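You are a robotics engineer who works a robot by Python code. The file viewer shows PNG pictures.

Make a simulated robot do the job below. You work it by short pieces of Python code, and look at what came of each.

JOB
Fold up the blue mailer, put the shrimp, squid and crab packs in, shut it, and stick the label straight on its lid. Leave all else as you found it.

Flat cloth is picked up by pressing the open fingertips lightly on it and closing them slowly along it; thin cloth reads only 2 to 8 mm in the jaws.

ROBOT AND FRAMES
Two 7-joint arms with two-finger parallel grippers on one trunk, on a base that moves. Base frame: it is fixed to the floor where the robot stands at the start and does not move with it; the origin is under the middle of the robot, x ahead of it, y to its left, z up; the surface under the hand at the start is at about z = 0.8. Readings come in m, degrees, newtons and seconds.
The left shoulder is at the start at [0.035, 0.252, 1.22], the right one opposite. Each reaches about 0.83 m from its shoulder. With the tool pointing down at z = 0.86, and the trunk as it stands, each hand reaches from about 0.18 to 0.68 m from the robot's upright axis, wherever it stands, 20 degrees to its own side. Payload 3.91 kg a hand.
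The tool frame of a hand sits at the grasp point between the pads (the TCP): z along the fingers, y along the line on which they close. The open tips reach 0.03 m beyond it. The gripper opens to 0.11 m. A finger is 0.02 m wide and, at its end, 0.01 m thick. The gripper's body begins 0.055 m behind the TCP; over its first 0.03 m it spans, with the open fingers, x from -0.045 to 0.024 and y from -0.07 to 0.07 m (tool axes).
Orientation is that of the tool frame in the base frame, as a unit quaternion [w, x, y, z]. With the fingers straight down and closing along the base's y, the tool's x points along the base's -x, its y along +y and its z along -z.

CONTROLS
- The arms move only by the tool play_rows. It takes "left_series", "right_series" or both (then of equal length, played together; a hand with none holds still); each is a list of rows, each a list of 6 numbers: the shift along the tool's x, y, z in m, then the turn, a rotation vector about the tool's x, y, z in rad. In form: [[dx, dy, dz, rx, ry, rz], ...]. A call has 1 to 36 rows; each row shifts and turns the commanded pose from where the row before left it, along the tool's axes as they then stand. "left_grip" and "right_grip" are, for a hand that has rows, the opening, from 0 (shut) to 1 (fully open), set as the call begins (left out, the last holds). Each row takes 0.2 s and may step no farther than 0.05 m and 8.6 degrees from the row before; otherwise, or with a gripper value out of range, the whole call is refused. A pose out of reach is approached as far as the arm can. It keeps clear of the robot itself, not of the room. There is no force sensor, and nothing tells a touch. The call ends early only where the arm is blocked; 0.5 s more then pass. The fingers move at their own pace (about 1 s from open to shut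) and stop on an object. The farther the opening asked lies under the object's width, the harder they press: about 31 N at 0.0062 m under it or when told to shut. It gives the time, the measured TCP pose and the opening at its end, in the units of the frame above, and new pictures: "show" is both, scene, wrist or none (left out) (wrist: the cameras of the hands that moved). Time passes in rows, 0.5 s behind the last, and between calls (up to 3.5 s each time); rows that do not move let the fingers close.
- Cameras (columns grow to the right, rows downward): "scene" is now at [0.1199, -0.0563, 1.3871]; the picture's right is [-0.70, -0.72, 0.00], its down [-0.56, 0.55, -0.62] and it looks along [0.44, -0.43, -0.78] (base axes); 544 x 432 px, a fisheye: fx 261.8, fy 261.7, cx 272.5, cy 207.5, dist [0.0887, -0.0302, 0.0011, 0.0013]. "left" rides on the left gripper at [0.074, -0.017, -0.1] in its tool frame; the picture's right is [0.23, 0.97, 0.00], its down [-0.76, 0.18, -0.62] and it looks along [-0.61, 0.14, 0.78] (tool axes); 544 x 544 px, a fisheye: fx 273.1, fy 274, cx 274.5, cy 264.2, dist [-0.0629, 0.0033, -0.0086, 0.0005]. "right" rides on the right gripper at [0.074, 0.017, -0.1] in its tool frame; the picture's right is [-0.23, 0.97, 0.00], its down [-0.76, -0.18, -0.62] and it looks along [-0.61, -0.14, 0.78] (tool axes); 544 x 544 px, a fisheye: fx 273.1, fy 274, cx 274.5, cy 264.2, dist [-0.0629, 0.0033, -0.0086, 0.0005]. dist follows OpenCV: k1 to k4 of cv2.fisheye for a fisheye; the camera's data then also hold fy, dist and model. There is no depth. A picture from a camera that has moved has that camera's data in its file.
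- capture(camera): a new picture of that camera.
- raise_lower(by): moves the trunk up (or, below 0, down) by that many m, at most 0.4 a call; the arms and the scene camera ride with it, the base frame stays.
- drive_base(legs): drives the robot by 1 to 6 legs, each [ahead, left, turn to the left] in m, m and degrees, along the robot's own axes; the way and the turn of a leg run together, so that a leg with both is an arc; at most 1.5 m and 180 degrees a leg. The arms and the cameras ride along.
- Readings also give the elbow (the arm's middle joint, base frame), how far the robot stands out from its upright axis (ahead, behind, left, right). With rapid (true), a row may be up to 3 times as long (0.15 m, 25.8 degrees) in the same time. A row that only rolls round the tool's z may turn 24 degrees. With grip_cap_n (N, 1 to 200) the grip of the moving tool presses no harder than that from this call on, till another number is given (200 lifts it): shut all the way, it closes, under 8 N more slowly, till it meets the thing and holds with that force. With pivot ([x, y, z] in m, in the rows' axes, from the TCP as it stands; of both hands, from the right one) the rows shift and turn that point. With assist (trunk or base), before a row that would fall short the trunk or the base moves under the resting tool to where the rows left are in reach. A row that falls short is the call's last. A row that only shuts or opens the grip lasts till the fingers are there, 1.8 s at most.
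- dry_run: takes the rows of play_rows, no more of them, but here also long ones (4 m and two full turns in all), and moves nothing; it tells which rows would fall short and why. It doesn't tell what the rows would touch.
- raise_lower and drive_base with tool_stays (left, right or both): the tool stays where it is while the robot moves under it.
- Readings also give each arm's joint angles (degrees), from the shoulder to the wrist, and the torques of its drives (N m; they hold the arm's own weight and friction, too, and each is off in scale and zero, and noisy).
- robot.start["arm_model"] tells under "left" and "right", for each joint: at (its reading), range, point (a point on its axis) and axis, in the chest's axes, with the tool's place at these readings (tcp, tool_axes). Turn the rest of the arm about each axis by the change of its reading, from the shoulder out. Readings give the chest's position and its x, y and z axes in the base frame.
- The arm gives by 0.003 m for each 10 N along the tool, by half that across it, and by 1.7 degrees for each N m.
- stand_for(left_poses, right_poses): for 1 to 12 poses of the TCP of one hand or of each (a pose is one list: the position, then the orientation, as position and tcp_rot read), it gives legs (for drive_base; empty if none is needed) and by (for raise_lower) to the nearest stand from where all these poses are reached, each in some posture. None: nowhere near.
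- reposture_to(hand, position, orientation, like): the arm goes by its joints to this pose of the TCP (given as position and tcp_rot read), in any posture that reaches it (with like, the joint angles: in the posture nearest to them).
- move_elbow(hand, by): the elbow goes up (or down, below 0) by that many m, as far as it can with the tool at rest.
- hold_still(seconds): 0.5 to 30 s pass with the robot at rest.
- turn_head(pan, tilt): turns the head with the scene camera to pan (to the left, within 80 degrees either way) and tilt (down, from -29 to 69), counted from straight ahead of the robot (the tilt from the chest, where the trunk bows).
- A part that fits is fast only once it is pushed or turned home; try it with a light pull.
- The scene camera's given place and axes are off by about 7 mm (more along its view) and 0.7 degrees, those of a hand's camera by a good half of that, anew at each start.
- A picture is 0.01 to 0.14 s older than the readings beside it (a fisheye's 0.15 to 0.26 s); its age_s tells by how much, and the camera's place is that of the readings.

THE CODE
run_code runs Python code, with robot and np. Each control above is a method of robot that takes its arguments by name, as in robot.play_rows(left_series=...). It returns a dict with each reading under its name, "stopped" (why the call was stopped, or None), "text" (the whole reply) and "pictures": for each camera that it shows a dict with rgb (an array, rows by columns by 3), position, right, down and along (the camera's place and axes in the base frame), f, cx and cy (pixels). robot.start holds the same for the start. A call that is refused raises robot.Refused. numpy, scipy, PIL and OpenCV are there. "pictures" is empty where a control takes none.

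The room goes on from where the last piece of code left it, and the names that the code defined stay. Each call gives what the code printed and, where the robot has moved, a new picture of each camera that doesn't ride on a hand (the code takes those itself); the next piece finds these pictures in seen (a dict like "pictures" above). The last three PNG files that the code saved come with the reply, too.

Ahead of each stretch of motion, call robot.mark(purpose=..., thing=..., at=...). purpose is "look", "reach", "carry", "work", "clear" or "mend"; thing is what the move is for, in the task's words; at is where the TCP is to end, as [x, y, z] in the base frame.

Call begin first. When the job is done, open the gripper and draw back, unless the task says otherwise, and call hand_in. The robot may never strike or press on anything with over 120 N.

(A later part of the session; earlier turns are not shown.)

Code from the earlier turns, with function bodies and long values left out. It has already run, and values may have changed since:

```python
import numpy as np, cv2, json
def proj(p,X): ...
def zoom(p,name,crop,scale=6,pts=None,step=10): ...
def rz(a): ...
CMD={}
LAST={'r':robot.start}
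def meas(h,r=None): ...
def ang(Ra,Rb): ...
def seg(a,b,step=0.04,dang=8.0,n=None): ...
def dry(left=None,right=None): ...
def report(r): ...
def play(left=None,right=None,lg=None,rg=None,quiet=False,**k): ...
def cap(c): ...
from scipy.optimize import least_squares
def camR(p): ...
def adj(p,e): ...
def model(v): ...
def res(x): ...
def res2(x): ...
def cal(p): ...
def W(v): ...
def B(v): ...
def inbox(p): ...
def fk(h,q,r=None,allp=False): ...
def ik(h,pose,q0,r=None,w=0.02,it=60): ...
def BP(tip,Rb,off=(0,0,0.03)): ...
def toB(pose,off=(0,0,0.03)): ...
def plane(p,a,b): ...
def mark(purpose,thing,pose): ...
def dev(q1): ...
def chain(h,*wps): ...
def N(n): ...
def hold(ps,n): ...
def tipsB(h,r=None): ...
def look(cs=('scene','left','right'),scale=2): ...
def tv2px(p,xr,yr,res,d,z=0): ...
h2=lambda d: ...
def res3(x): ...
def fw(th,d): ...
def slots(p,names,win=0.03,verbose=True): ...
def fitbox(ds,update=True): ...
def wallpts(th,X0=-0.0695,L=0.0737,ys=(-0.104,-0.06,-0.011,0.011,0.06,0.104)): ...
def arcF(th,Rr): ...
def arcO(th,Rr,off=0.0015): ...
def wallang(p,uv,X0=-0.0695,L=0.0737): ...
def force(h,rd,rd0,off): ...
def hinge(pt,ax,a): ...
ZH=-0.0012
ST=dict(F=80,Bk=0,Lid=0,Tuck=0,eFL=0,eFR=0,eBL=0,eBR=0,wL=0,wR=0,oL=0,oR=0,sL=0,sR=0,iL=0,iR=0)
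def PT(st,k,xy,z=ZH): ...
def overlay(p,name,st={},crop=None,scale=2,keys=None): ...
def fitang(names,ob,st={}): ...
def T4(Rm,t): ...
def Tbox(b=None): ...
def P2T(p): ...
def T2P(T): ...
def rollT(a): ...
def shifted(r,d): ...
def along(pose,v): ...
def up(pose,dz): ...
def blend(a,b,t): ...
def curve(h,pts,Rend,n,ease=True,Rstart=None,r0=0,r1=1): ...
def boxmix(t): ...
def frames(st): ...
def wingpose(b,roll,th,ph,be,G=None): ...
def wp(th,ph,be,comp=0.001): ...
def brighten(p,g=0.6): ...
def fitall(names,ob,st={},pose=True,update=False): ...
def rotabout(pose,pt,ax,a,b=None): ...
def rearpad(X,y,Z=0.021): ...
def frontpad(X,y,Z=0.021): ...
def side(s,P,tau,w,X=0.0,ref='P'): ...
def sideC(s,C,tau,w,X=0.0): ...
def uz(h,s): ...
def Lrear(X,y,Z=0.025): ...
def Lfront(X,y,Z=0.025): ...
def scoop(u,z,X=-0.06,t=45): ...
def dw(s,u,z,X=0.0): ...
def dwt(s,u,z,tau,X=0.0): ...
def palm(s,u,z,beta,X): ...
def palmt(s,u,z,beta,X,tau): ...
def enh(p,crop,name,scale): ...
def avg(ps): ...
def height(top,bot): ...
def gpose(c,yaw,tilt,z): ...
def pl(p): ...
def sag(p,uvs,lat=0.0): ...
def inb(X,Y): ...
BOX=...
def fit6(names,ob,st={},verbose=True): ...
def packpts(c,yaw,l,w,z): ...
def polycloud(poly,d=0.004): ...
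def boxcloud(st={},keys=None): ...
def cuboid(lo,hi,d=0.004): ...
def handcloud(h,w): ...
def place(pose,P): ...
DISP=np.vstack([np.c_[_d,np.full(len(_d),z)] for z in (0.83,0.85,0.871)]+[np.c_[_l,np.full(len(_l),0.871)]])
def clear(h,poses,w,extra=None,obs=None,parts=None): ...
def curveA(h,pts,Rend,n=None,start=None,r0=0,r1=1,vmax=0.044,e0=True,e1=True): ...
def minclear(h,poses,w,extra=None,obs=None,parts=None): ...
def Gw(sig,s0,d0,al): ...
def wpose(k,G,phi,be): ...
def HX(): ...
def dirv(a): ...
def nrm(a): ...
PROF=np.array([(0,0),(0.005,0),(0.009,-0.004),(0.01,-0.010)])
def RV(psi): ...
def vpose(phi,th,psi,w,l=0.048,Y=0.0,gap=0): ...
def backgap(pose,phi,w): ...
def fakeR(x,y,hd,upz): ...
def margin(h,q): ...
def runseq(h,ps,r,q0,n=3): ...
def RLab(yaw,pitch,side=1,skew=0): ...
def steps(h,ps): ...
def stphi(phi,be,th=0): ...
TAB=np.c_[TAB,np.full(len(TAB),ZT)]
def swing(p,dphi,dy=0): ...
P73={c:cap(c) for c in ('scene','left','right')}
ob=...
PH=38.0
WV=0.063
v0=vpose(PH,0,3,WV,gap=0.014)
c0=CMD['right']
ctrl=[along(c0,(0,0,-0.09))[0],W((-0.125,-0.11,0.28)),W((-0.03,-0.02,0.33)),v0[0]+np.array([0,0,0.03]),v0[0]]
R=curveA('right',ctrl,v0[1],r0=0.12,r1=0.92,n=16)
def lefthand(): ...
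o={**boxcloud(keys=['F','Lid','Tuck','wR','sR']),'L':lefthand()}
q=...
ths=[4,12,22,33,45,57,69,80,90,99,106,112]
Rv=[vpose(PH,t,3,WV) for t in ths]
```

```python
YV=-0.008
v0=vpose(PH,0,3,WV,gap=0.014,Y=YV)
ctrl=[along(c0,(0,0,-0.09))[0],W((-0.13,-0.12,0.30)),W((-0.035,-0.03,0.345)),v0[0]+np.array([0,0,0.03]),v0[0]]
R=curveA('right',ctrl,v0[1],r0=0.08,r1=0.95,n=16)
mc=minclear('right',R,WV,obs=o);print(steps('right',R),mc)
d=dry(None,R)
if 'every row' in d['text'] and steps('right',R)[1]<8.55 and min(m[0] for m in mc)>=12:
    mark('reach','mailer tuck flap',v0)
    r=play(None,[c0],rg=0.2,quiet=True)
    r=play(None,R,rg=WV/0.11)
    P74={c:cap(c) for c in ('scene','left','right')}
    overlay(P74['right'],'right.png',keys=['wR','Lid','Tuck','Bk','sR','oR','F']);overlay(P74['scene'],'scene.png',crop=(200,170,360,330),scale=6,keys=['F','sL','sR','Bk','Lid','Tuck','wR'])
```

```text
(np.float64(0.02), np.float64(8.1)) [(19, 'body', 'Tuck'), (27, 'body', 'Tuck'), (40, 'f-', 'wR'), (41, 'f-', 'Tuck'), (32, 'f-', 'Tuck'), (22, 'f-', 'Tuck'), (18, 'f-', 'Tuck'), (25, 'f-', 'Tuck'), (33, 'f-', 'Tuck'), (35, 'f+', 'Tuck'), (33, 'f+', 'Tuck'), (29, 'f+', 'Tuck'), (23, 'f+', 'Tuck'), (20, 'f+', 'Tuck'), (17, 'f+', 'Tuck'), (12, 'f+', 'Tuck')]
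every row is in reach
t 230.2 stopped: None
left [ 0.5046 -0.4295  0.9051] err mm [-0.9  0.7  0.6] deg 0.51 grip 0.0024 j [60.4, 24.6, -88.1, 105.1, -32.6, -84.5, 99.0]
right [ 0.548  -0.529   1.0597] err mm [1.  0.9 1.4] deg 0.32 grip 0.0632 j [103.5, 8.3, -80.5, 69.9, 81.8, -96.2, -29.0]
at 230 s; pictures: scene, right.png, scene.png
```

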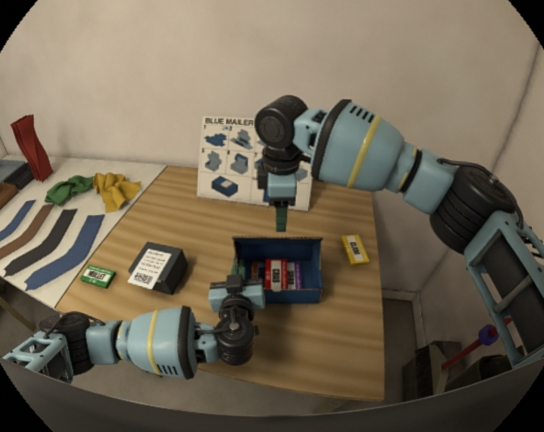

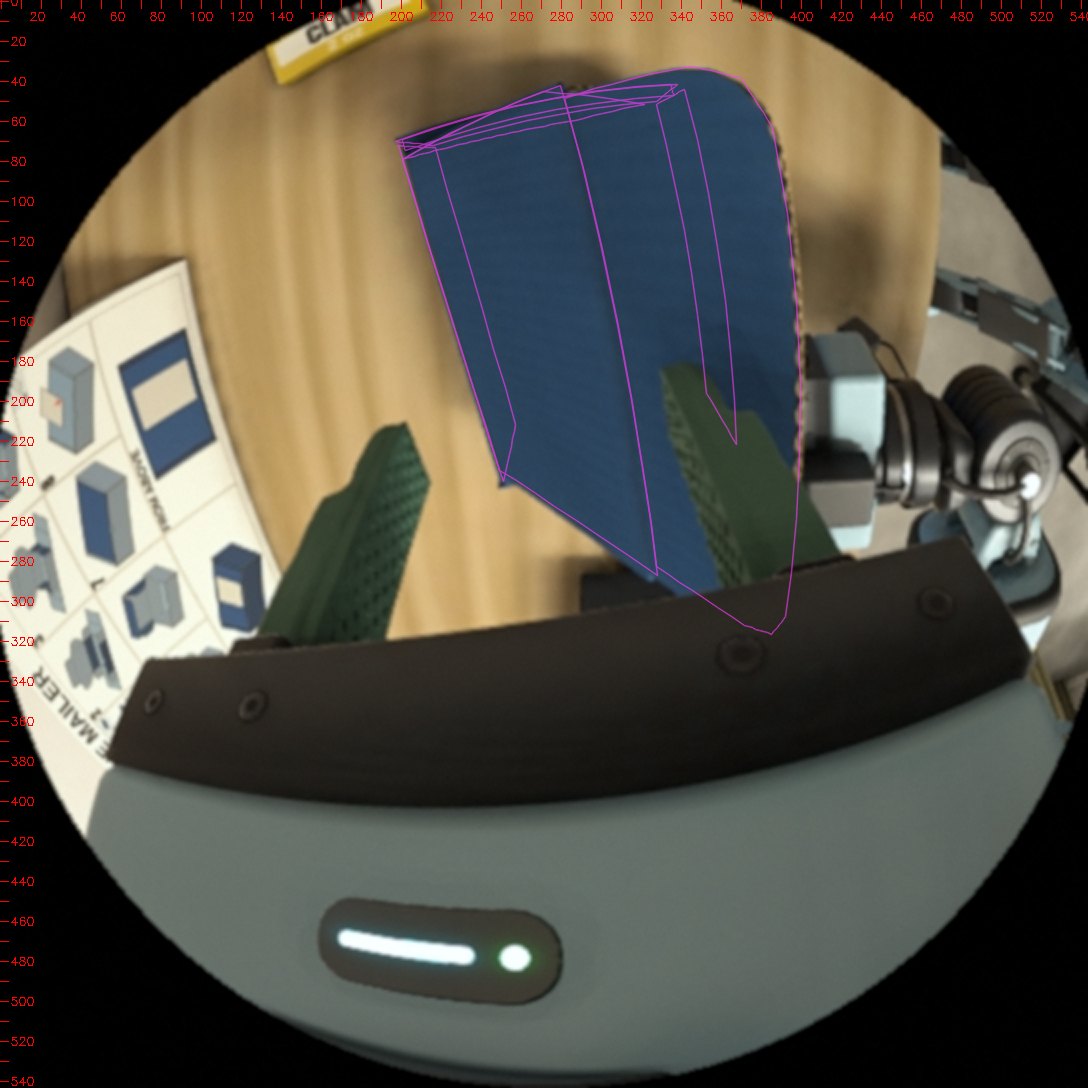

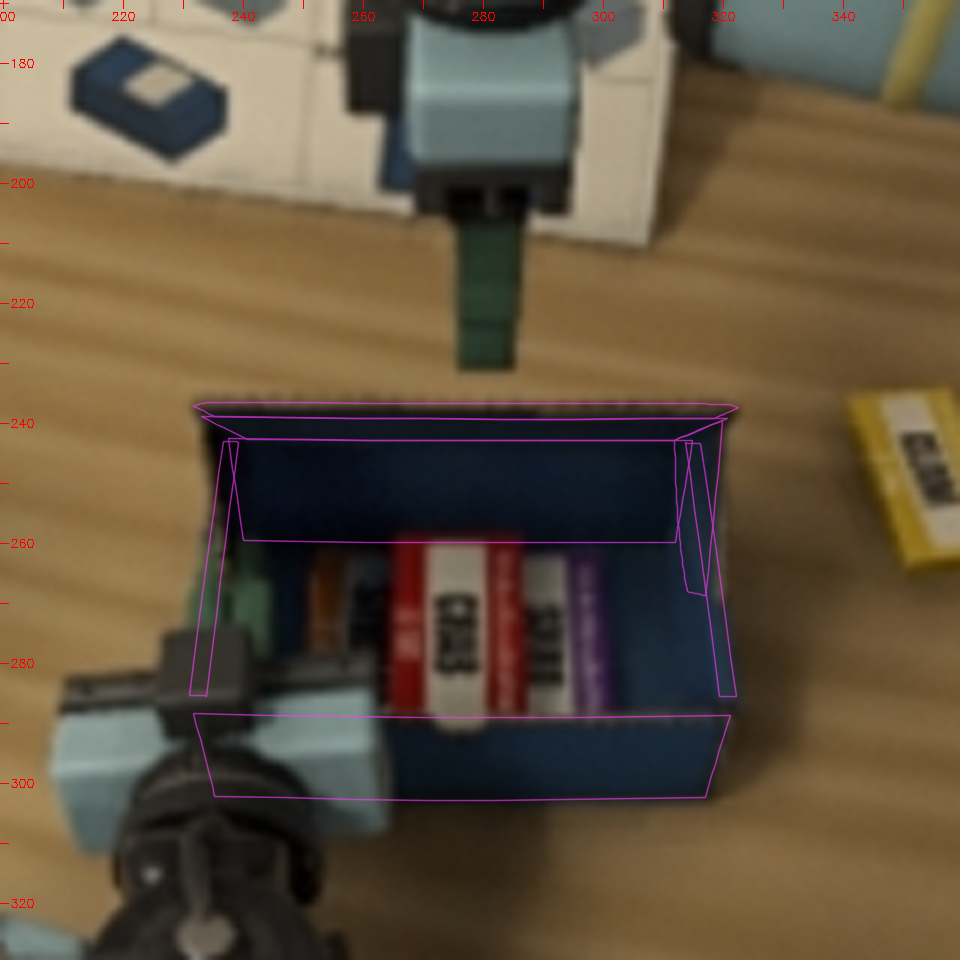

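```python
ths=[4,13,24,36,48,60,72,83,93,102,108,112]
Rv=[vpose(PH,t,3-3*min(1,t/100),WV,Y=YV) for t in ths]
print([float(backgap(p,PH,WV)[0]) for p in Rv],steps('right',Rv))
mark('work','mailer tuck flap',Rv[-1])
r=play(None,Rv)
ST['Tuck']=112
P75={c:cap(c) for c in ('scene','left','right')}
overlay(P75['right'],'right.png',keys=['wR','Lid','Tuck','Bk','sR','oR','F']);overlay(P75['scene'],'scene.png',crop=(200,170,360,330),scale=6,keys=['F','sL','sR','Bk','Lid','Tuck','wR']);overlay(brighten(P75['left'],0.7),'left.png',keys=['Tuck','F','Lid'])
```

```text
[53.2, 44.6, 35.6, 26.5, 18.6, 8.2, 3.6, 1.1, 0.4, 1.0, 2.2, 3.2] (np.float64(0.017), np.float64(0.4))
t 232.9 stopped: None
left [ 0.5061 -0.43    0.9045] err mm [0.6 0.2 0. ] deg 0.73 grip 0.0026 j [60.6, 24.6, -88.0, 105.0, -32.3, -84.6, 98.7]
right [ 0.5317 -0.5283  0.9738] err mm [0.1 0.6 1.8] deg 0.58 grip 0.0635 j [96.2, 9.4, -84.1, 71.5, 79.6, -90.7, -27.9]
at 233 s; pictures: scene, right.png, scene.png, left.png
```

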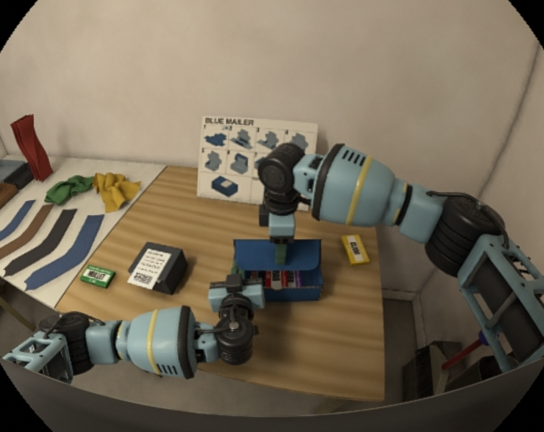

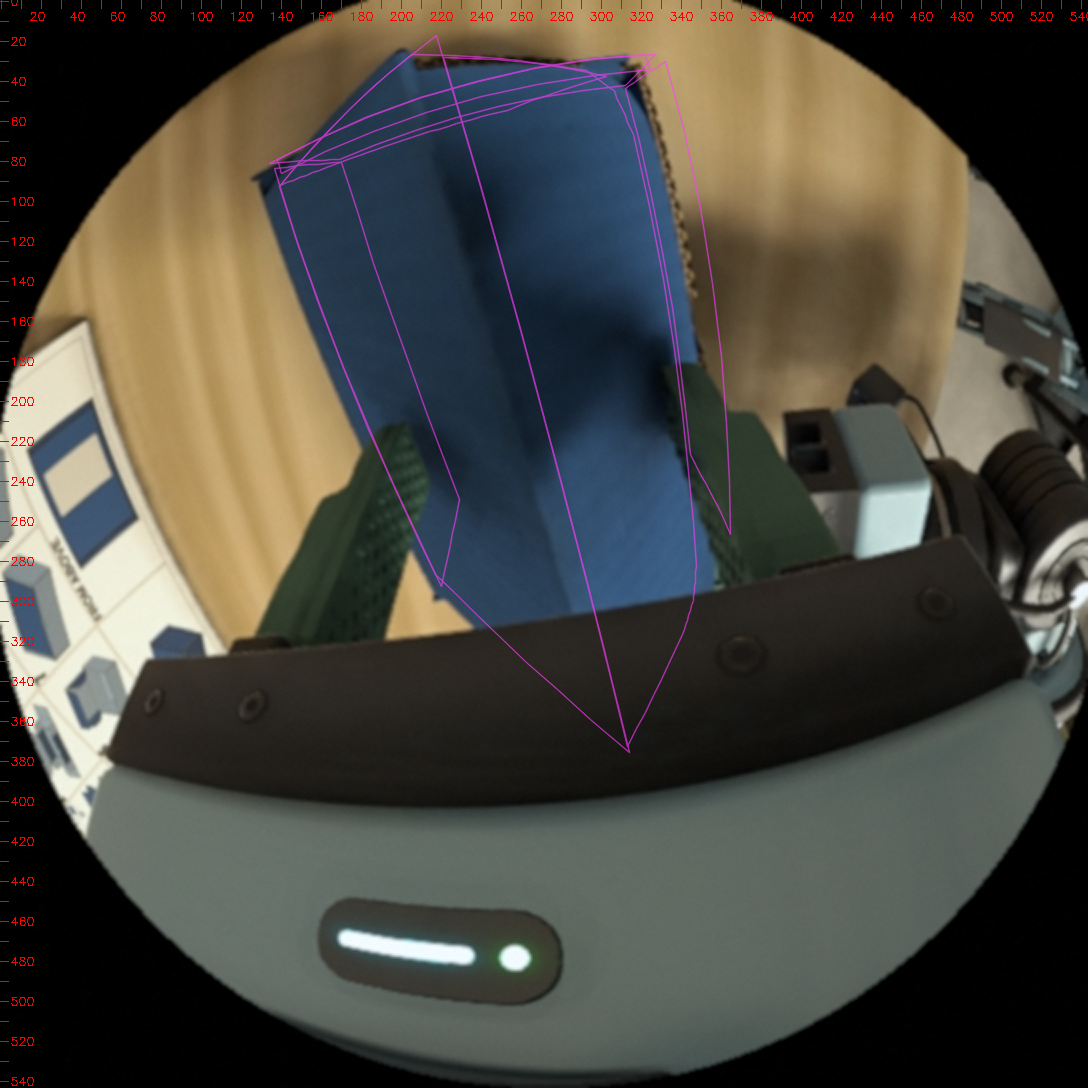

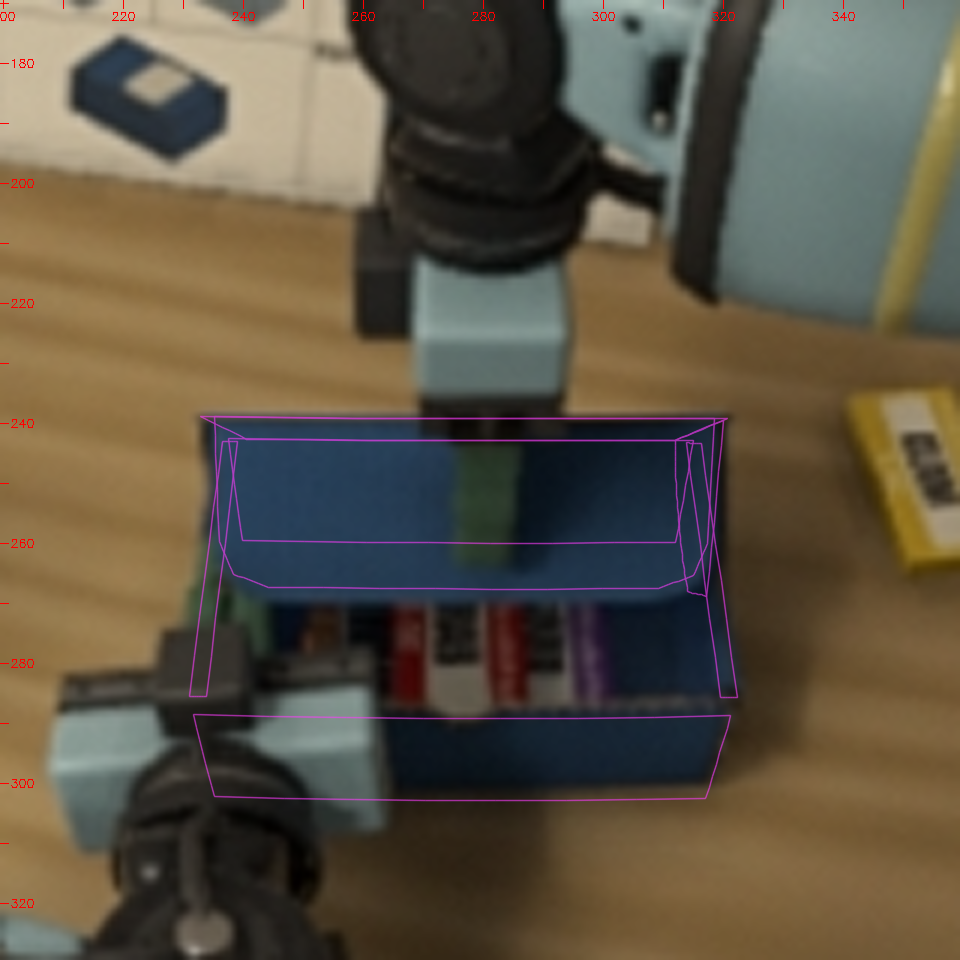

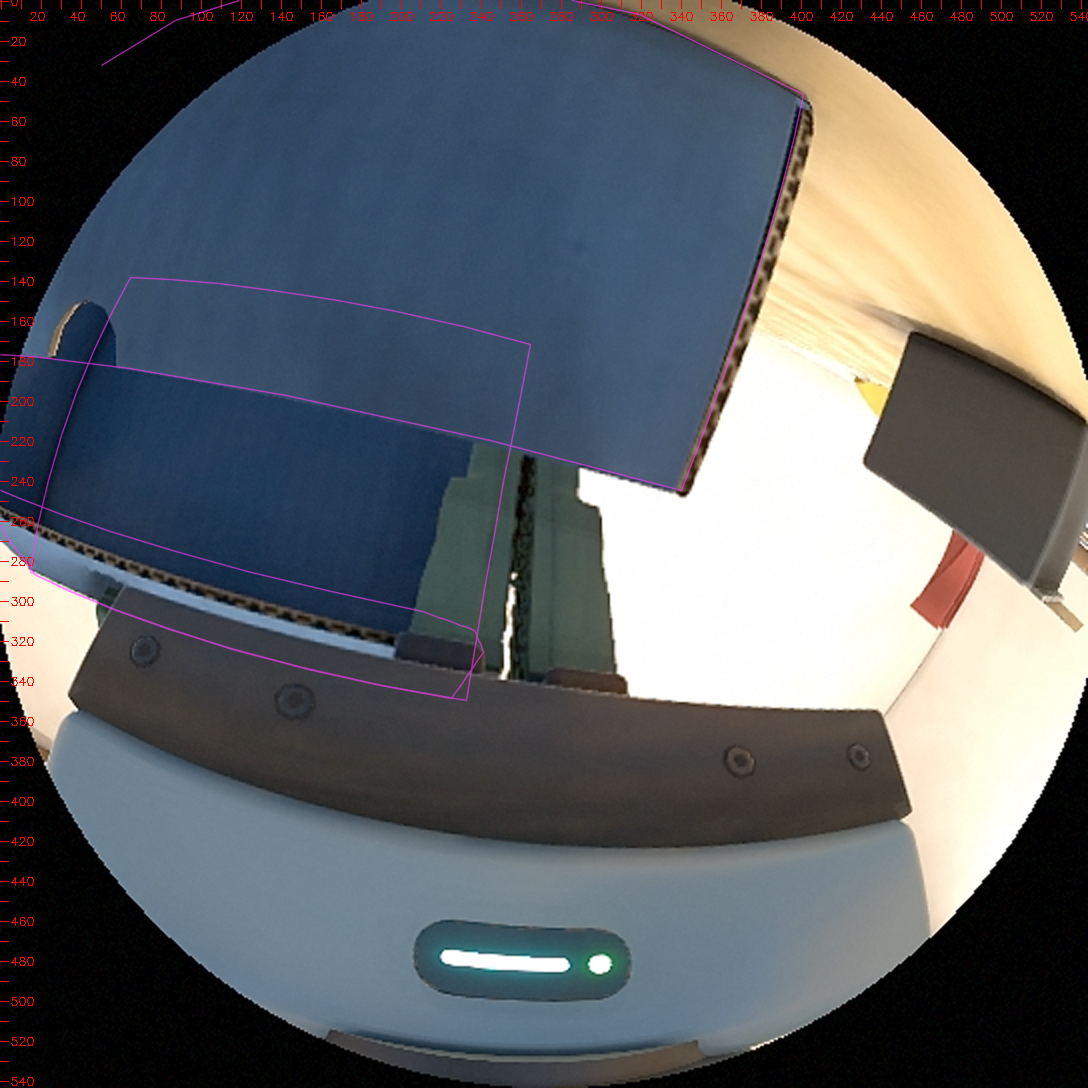

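```python
def fitL(names,pts,lines,st={},update=False,prior=None):
    def f(v):
        s={**ST,**st,**dict(zip(names,v[3:]))};T=frames(s);M=T4(rz(v[2]),(v[0]/1000,v[1]/1000,0));o=[]
        X=lambda k,xy:(M@T[k]@np.array([xy[0],xy[1],ZH,1]))[:3]
        for p,k,xy,uv in pts: o+=list((proj(inbox(p),X(k,xy))[0]-np.array(uv))/(1 if p['cam']=='scene' else 2.5))
        for p,k,a,b,uvs in lines:
            c=proj(inbox(p),np.linspace(X(k,a),X(k,b),120))
            for uv in uvs:
                i=min(np.argmin(np.linalg.norm(c-np.array(uv),axis=1)),118);t=c[i+1]-c[i];t/=np.linalg.norm(t);e=np.array(uv)-c[i]
                o.append((t[0]*e[1]-t[1]*e[0])/(1 if p['cam']=='scene' else 2.5))
        pr=[(s[k]-m)/sd for k,(m,sd) in (prior or {}).items()]
        return np.r_[o,pr,v[:3]*0.02]
    s=least_squares(f,[0,0,0]+[{**ST,**st}[n] for n in names]);print('dx,dy mm, yaw',s.x[:3].round(1),{n:round(float(a),1) for n,a in zip(names,s.x[3:])},'res',s.fun[:-3].round(1))
    if update:
        BOX['o']=W((s.x[0]/1000,s.x[1]/1000,0));BOX['yaw']+=float(s.x[2]);ST.update({n:float(a) for n,a in zip(names,s.x[3:])})
    return s.x
pr,pl_,ps=P75['right'],P75['left'],P75['scene']
pts=[(pr,'Lid',(0.279,-0.096),(202,25)),(pr,'Bk',(0.144,-0.1045),(127,89)),(pr,'Bk',(0.144,0.1045),(217,298)),(pr,'F',(-0.1432,-0.1045),(316,31)),
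     (pl_,'F',(-0.1432,0.1045),(337,246)),(pl_,'F',(-0.0695,0.1045),(399,50))]
lines=[(pr,'Lid',(0.279,-0.096),(0.279,0.096),[(214,70),(263,228),(285,302)]),(pr,'F',(-0.1432,-0.1045),(-0.1432,0.1045),[(337,85),(345,140)]),
       (pl_,'Tuck',(0.346,-0.073),(0.346,0.073),[(5,258),(100,291),(190,317)]),(pl_,'F',(-0.1432,-0.1045),(-0.1432,0.1045),[(100,188),(200,212)]),
       (ps,'Tuck',(0.346,-0.073),(0.346,0.073),[(260,270),(300,269.7)]),(ps,'F',(-0.1432,-0.1045),(-0.1432,0.1045),[(300,286.7)]),(ps,'Lid',(0.279,-0.096),(0.279,0.096),[(250,239.5),(310,239.5)])]
x=fitL(['Bk','Lid','Tuck','F'],pts,lines,update=True,prior={'F':(87.5,1)})
PH=ST['Bk']+ST['Lid']-90;print(BOX,PH,HX())
def vstate():
    p=meas('right');w=LAST['r']['right_grip_width'];PH=ST['Bk']+ST['Lid']-90
    pts=np.array([(0,w/2+a,0.03+b) for a,b in PROF]);q=B(place(p,pts))-HX()-0.135*dirv(PH);g=q@nrm(PH+ST['Tuck'])-0.0014;k=np.argmin(g)
    print('front gap %.1f l %.4f'%(g[k]*1000,(q@dirv(PH+ST['Tuck']))[k]),'back',backgap(p,PH,w),'tip radius',np.linalg.norm((PT({},'Tuck',(0.346,0))-HX())),'wall',np.linalg.norm(PT({},'F',(-0.1432,0))-HX())-0.0027)
vstate()
overlay(P75['right'],'right.png',keys=['wR','Lid','Tuck','Bk','sR','oR','F'])
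```

```text
dx,dy mm, yaw [4.  1.5 1.4] {'Bk': 86.8, 'Lid': 43.5, 'Tuck': 99.8, 'F': 87.7} res [-0.4  1.2 -0.2  1.8 -0.3 -0.9  2.2 -0.2 -0.2 -1.7 -0.2 -1.1  0.3  1.
  1.5  0.1  1.4  0.5 -0.8  0.   1.   2.3 -1.  -1.4  0.2 -0.2 -1.1  0.2]
{'o': array([ 0.5435, -0.5202,  0.8032]), 'yaw': -2.2081768823967987} 40.26916784555192 [0.0737 0.     0.0732]
front gap -1.2 l 0.0463 back (np.float64(1.1), np.float64(0.086)) tip radius 0.14016052988016356 wall 0.14347786359770218
at 233 s; pictures: right.png
```

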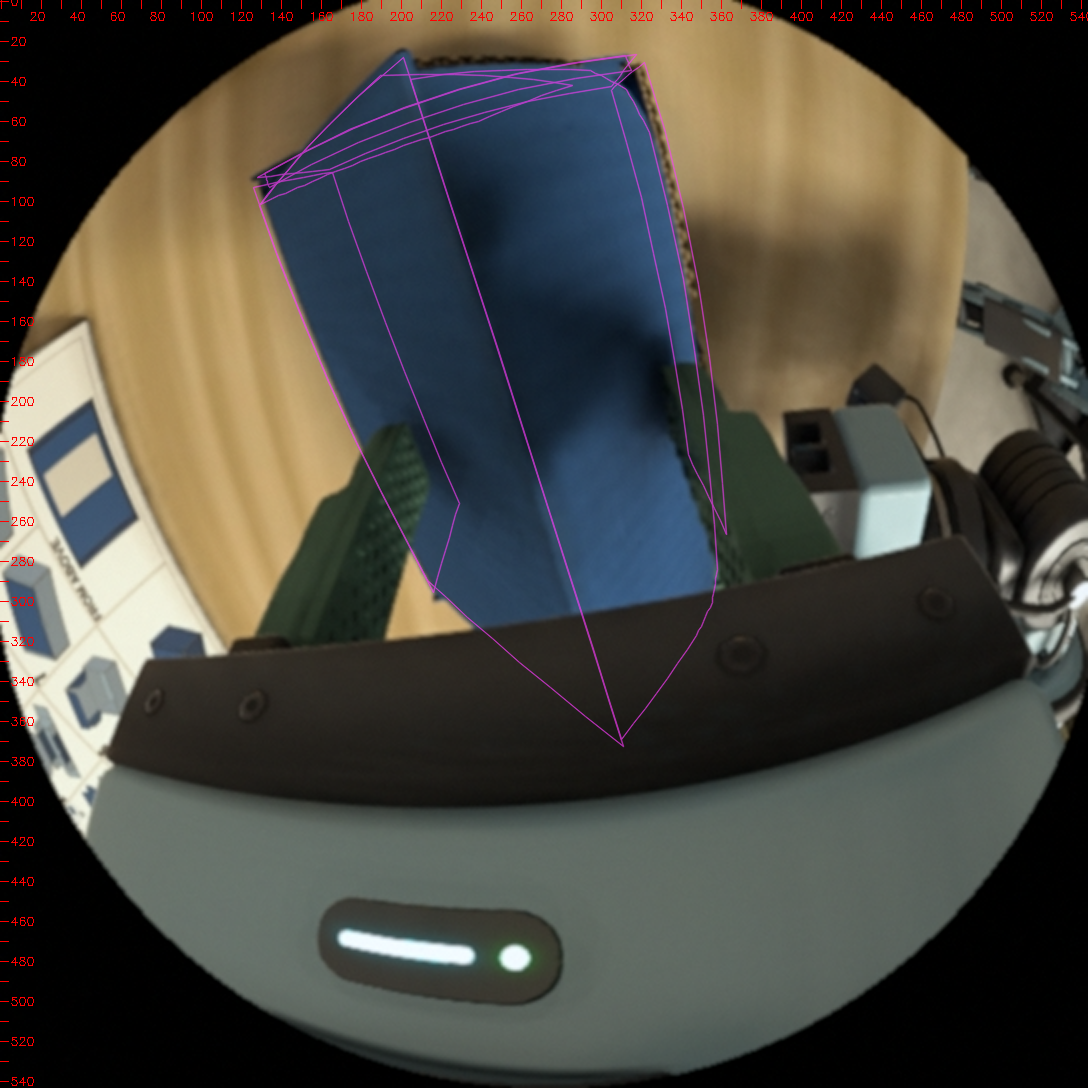

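```python
WV=0.056
a=(CMD['right'][0]+rz(BOX['yaw'])@np.array([0.0005,0,-0.0015]),CMD['right'][1])
r=play(None,[a],rg=WV/0.11)
P76={c:cap(c) for c in ('scene','left','right')}
overlay(P76['right'],'right.png',st={'Tuck':108},keys=['wR','Lid','Tuck','Bk','sR','oR','F']);overlay(brighten(P76['left'],0.7),'left.png',st={'Tuck':108},keys=['Tuck','F','Lid'])
```

```text
t 233.7 stopped: None
left [ 0.5056 -0.4303  0.9046] err mm [ 0.1 -0.1  0.1] deg 0.68 grip 0.0026 j [60.5, 24.6, -88.0, 105.1, -32.3, -84.6, 98.7]
right [ 0.5338 -0.5288  0.9725] err mm [1.7 0.1 2. ] deg 0.32 grip 0.0559 j [96.1, 9.4, -84.3, 71.5, 79.1, -90.3, -28.0]
at 234 s; pictures: scene, right.png, left.png
```

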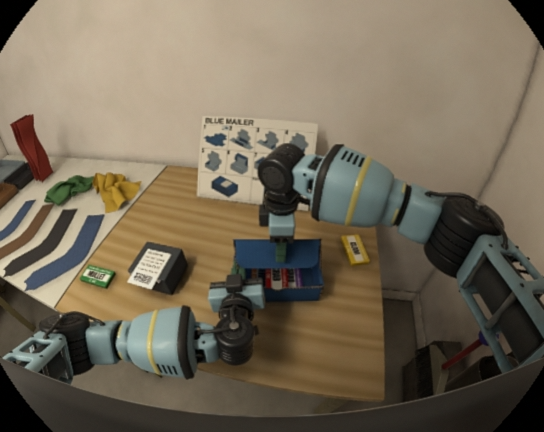

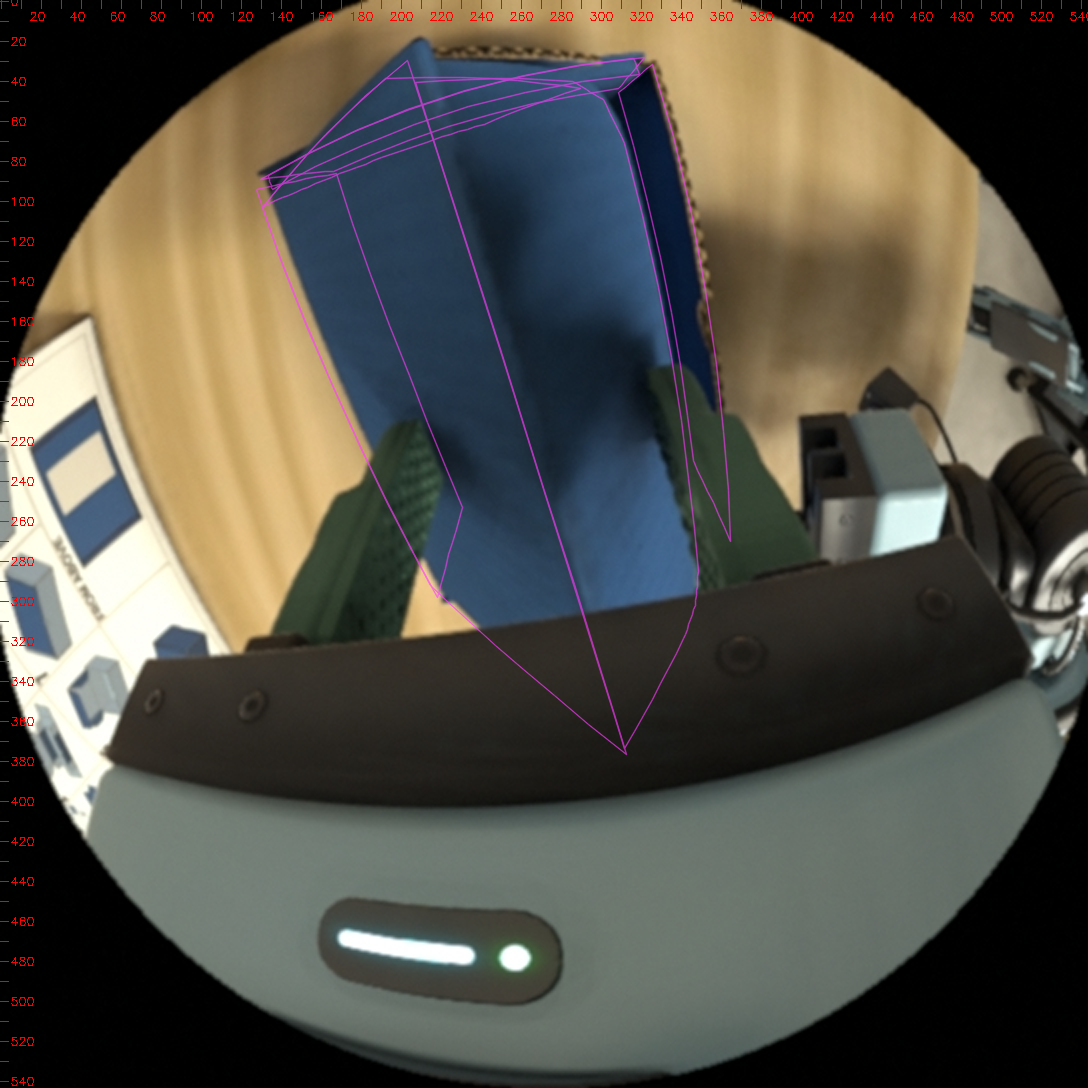

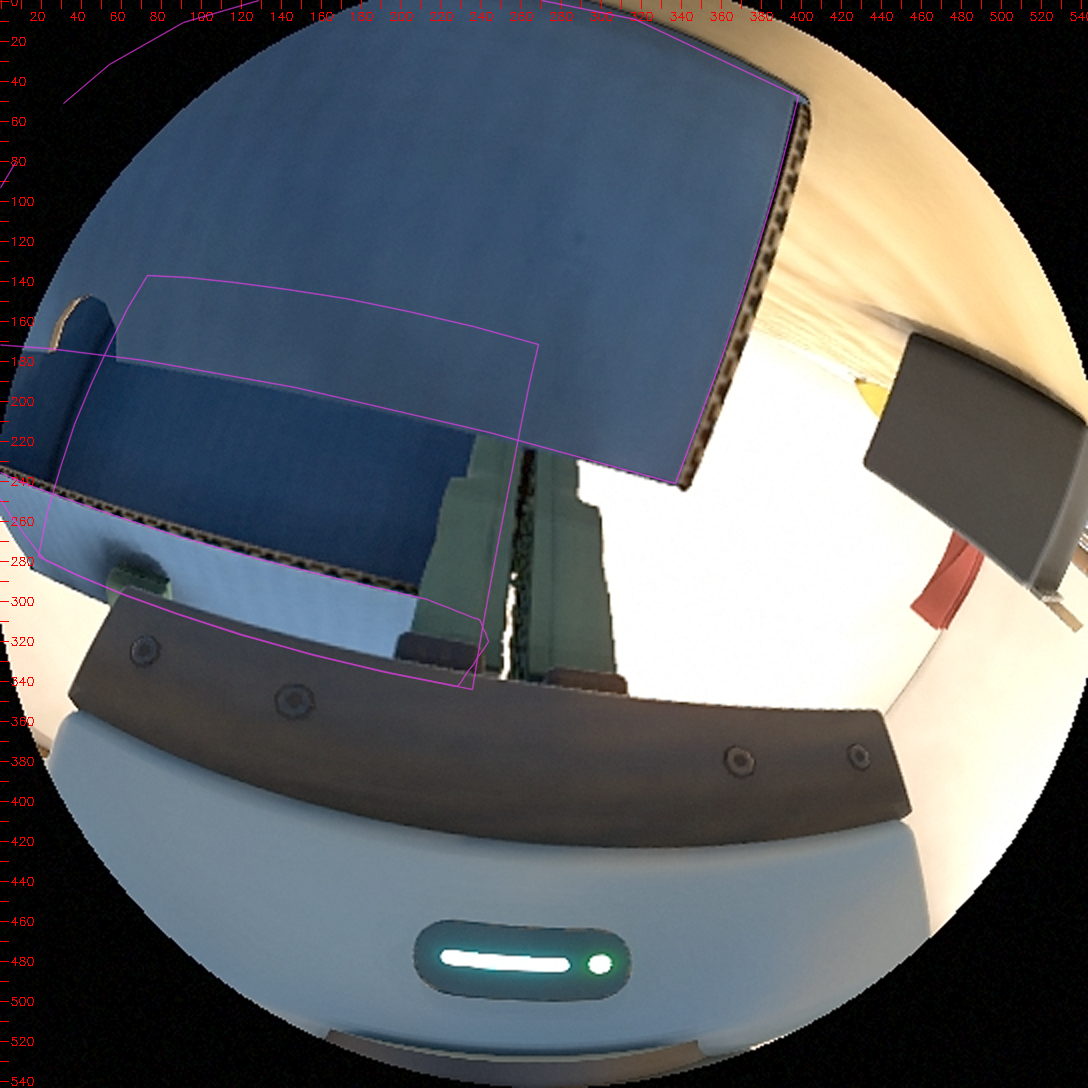

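```python
c=CMD['left'];a=(c[0]+rz(BOX['yaw'])@np.array([0,0.0045,0]),c[1])
b=along(a,(0,0,-0.04));endL=(W((-0.125,0.17,0.135)),rz(BOX['yaw']-12)@rz(-BOX['yaw'])@c[1])
L=seg(a,b,n=2)+curveA('left',[along(a,(0,0,-0.075))[0],endL[0]],endL[1],start=b,e0=False)
o={**boxcloud({'Tuck':111,'Lid':42},keys=['F','Tuck','sL','Lid']),'table':TAB,'disp':DISP,'R':np.vstack([place(CMD['right'],v) for v in handcloud('right',WV).values()])}
print(minclear('left',[a]+L,0.014,obs=o));d=dry([a]+L)
if 'every row' in d['text']:
    mark('clear','mailer lid wing',endL)
    r=play([a],None,lg=0.13,quiet=True)
    r=play(L,None)
P77={c:cap(c) for c in ('scene','left','right')}
overlay(P77['right'],'right.png',st={'Tuck':108},keys=['wR','Lid','Tuck','Bk','sR','oR','F']);overlay(brighten(P77['left'],0.7),'left.png',st={'Tuck':108},keys=['Tuck','F','Lid','wL','oL']);overlay(P77['scene'],'scene.png',st={'Tuck':108},crop=(200,200,360,330),scale=6,keys=['F','sL','sR','Bk','Lid','Tuck'])
```

```text
[(4, 'f-', 'Tuck'), (4, 'f-', 'Tuck'), (8, 'f-', 'Tuck'), (36, 'f-', 'F'), (54, 'cam', 'table'), (59, 'cam', 'table')]
every row is in reach
t 236.6 stopped: None
left [ 0.425  -0.3465  0.9391] err mm [-0.2 -1.   0.9] deg 0.49 grip 0.0143 j [60.4, 49.1, -94.8, 130.8, -37.9, -76.9, 100.7]
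right [ 0.5333 -0.5286  0.9722] err mm [1.2 0.3 1.7] deg 0.3 grip 0.0567 j [96.0, 9.2, -84.3, 71.2, 79.2, -90.4, -28.2]
at 237 s; pictures: scene, right.png, left.png, scene.png
```

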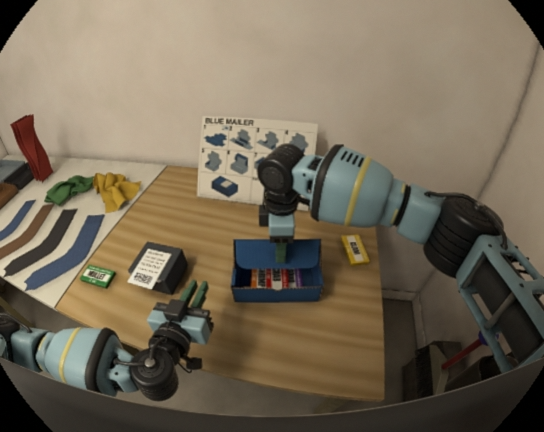

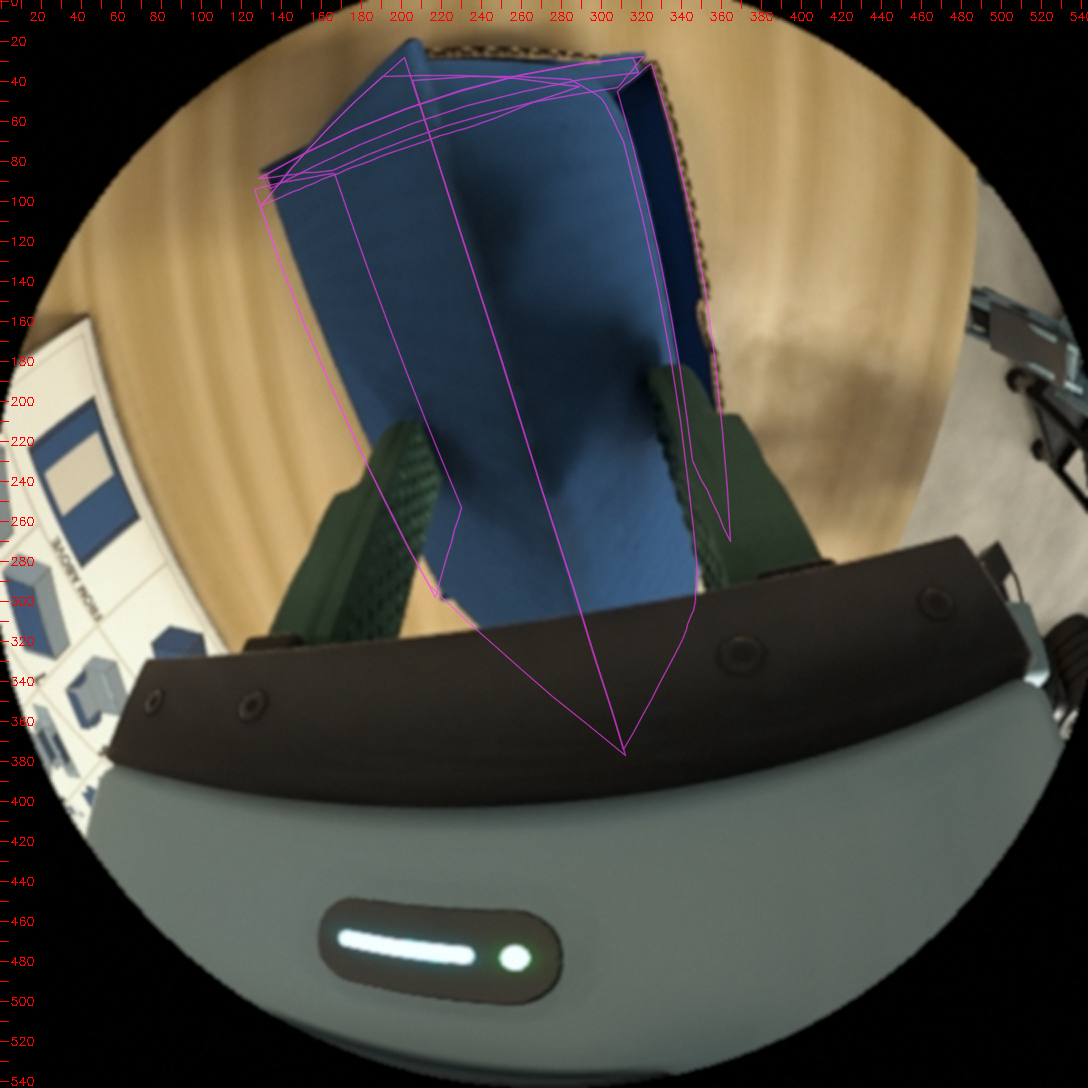

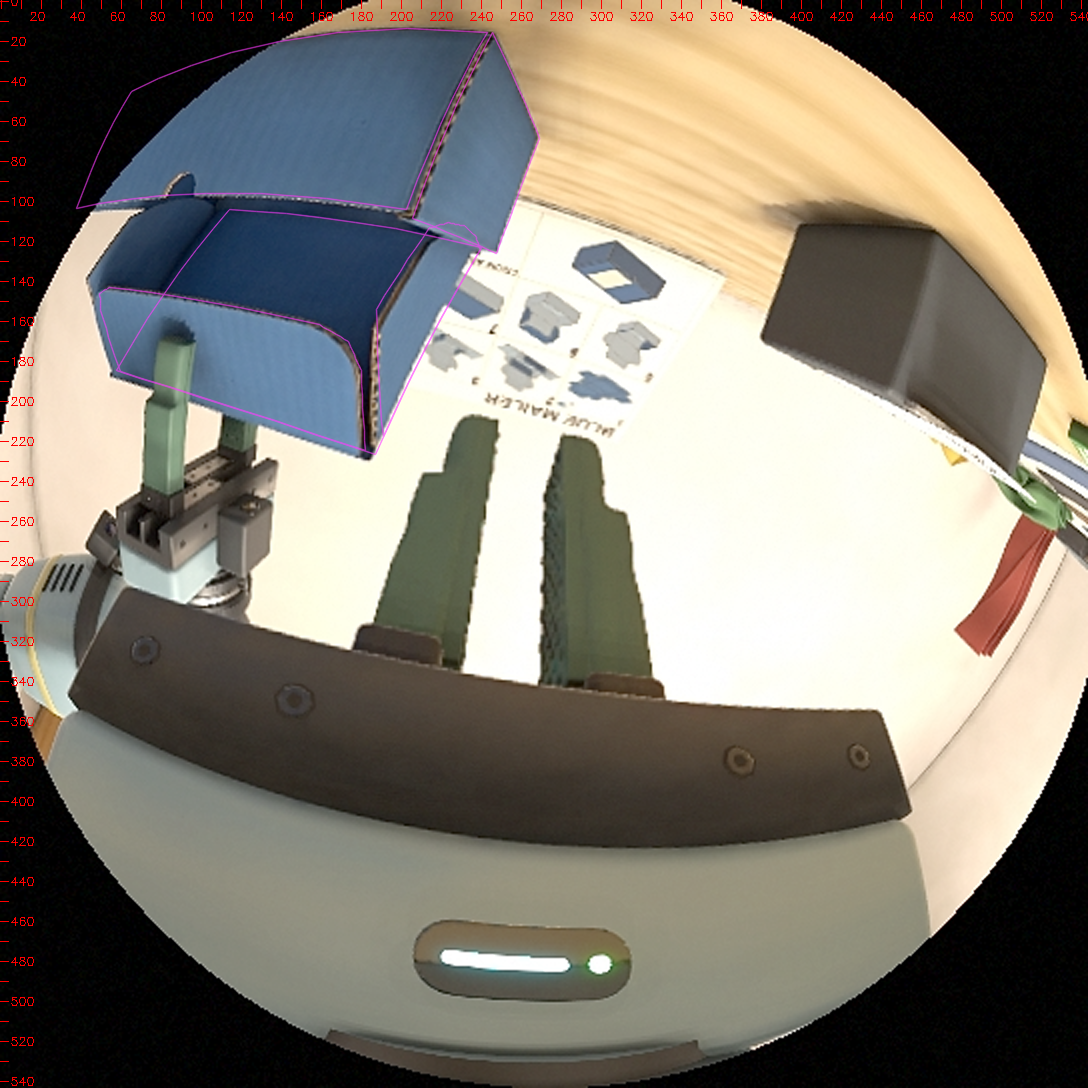

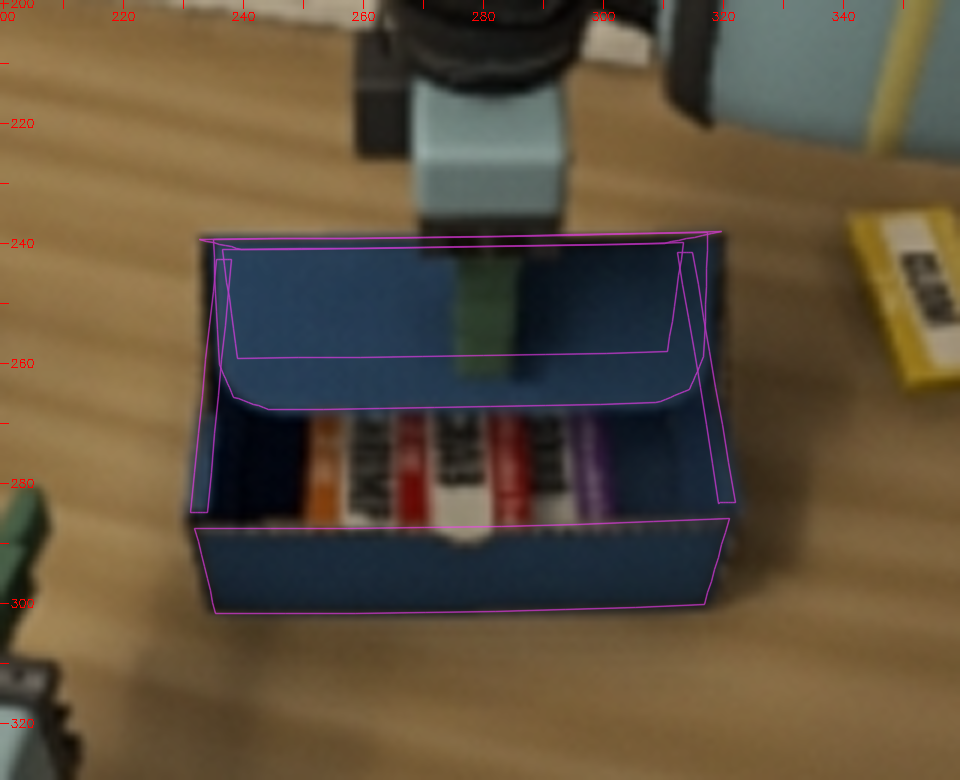

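```python
pr,pl_,ps=P77['right'],P77['left'],P77['scene']
pts=[(pr,'Lid',(0.279,-0.096),(206,20)),(pr,'Bk',(0.144,-0.1045),(130,87)),(pr,'Bk',(0.144,0.1045),(220,298)),(pr,'F',(-0.1432,-0.1045),(323,30)),
     (pl_,'F',(-0.1432,0.1045),(205,106)),(pl_,'F',(-0.0695,0.1045),(243,15)),(pl_,'Lid',(0.279,0.096),(184,228)),(pl_,'Lid',(0.279,-0.096),(56,187)),(pl_,'oL',(0.0702,0.1065),(268,68)),(pl_,'oL',(0.0702,0.1824),(248,125))]
lines=[(pl_,'Tuck',(0.346,-0.073),(0.346,0.073),[(70,145),(140,156)]),(pl_,'F',(-0.1432,-0.1045),(-0.1432,0.1045),[(130,98),(60,103)]),(pr,'F',(-0.1432,-0.1045),(-0.1432,0.1045),[(342,85),(353,140)]),
       (ps,'Tuck',(0.346,-0.073),(0.346,0.073),[(260,268),(300,267.7)]),(ps,'F',(-0.1432,-0.1045),(-0.1432,0.1045),[(250,287),(300,286.9)]),(ps,'Lid',(0.279,-0.096),(0.279,0.096),[(250,239),(310,239)])]
x=fitL(['Bk','Lid','Tuck','F'],pts,lines,update=True,prior={'F':(87.5,1)});vstate()
PH=ST['Bk']+ST['Lid']-90;H0=HX();print(PH,H0)
for ph in (50,55,60,65,70,75): print(ph,PT({'Lid':90+ph-ST['Bk']},'Tuck',(0.346,0)))
c1=CMD['right']
R=[rotabout(c1,H0,(0,-1,0),d_) for d_ in np.linspace(0,57-PH,5)[1:]]
d=dry(None,R+[rotabout(c1,H0,(0,-1,0),d_) for d_ in np.linspace(57-PH,74-PH,4)[1:]])
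mark('work','mailer lid',R[-1])
r=play(None,R);ST['Lid']=90+57-ST['Bk']
P78={c:cap(c) for c in ('scene','left','right')}
overlay(P78['right'],'right.png',keys=['wR','Lid','Tuck','Bk','sR','oR','F']);overlay(brighten(P78['left'],0.8),'left.png',crop=(20,0,290,260),scale=4,keys=['Tuck','F','Lid','wL','oL'])
```

```text
dx,dy mm, yaw [ 0.6 -1.6 -0.4] {'Bk': 90.0, 'Lid': 39.4, 'Tuck': 111.0, 'F': 87.6} res [ 0.8  0.6  0.3  0.9 -0.4 -0.6  0.9  0.1 -1.2 -0.6 -0.4  0.5  0.4 -0.
 -0.1 -0.3 -0.1  0.2 -0.7  0.4 -0.2 -0.7  0.6  1.4 -0.7 -0.9 -0.6 -0.8
  0.3 -0.2  0.3 -0.3  0.1]
front gap -0.9 l 0.0449 back (np.float64(0.4), np.float64(0.0835)) tip radius 0.12742876358829758 wall 0.13939382966102135
39.34056353744177 [0.0695 0.     0.0733]
50 [-0.0557  0.      0.0967]
55 [-0.0573  0.      0.0857]
60 [-0.0579  0.      0.0746]
65 [-0.0575  0.      0.0635]
70 [-0.0562  0.      0.0525]
75 [-0.0539  0.      0.0416]
every row is in reach
t 237.9 stopped: None
left [ 0.4249 -0.3465  0.9391] err mm [-0.3 -1.   0.9] deg 0.49 grip 0.0143 j [60.4, 49.1, -94.8, 130.8, -38.0, -76.9, 100.8]
right [ 0.508  -0.527   0.9429] err mm [0.6 0.8 1.4] deg 0.41 grip 0.0564 j [94.3, 15.4, -91.4, 91.9, 60.9, -81.8, -10.7]
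at 238 s; pictures: scene, right.png, left.png
```

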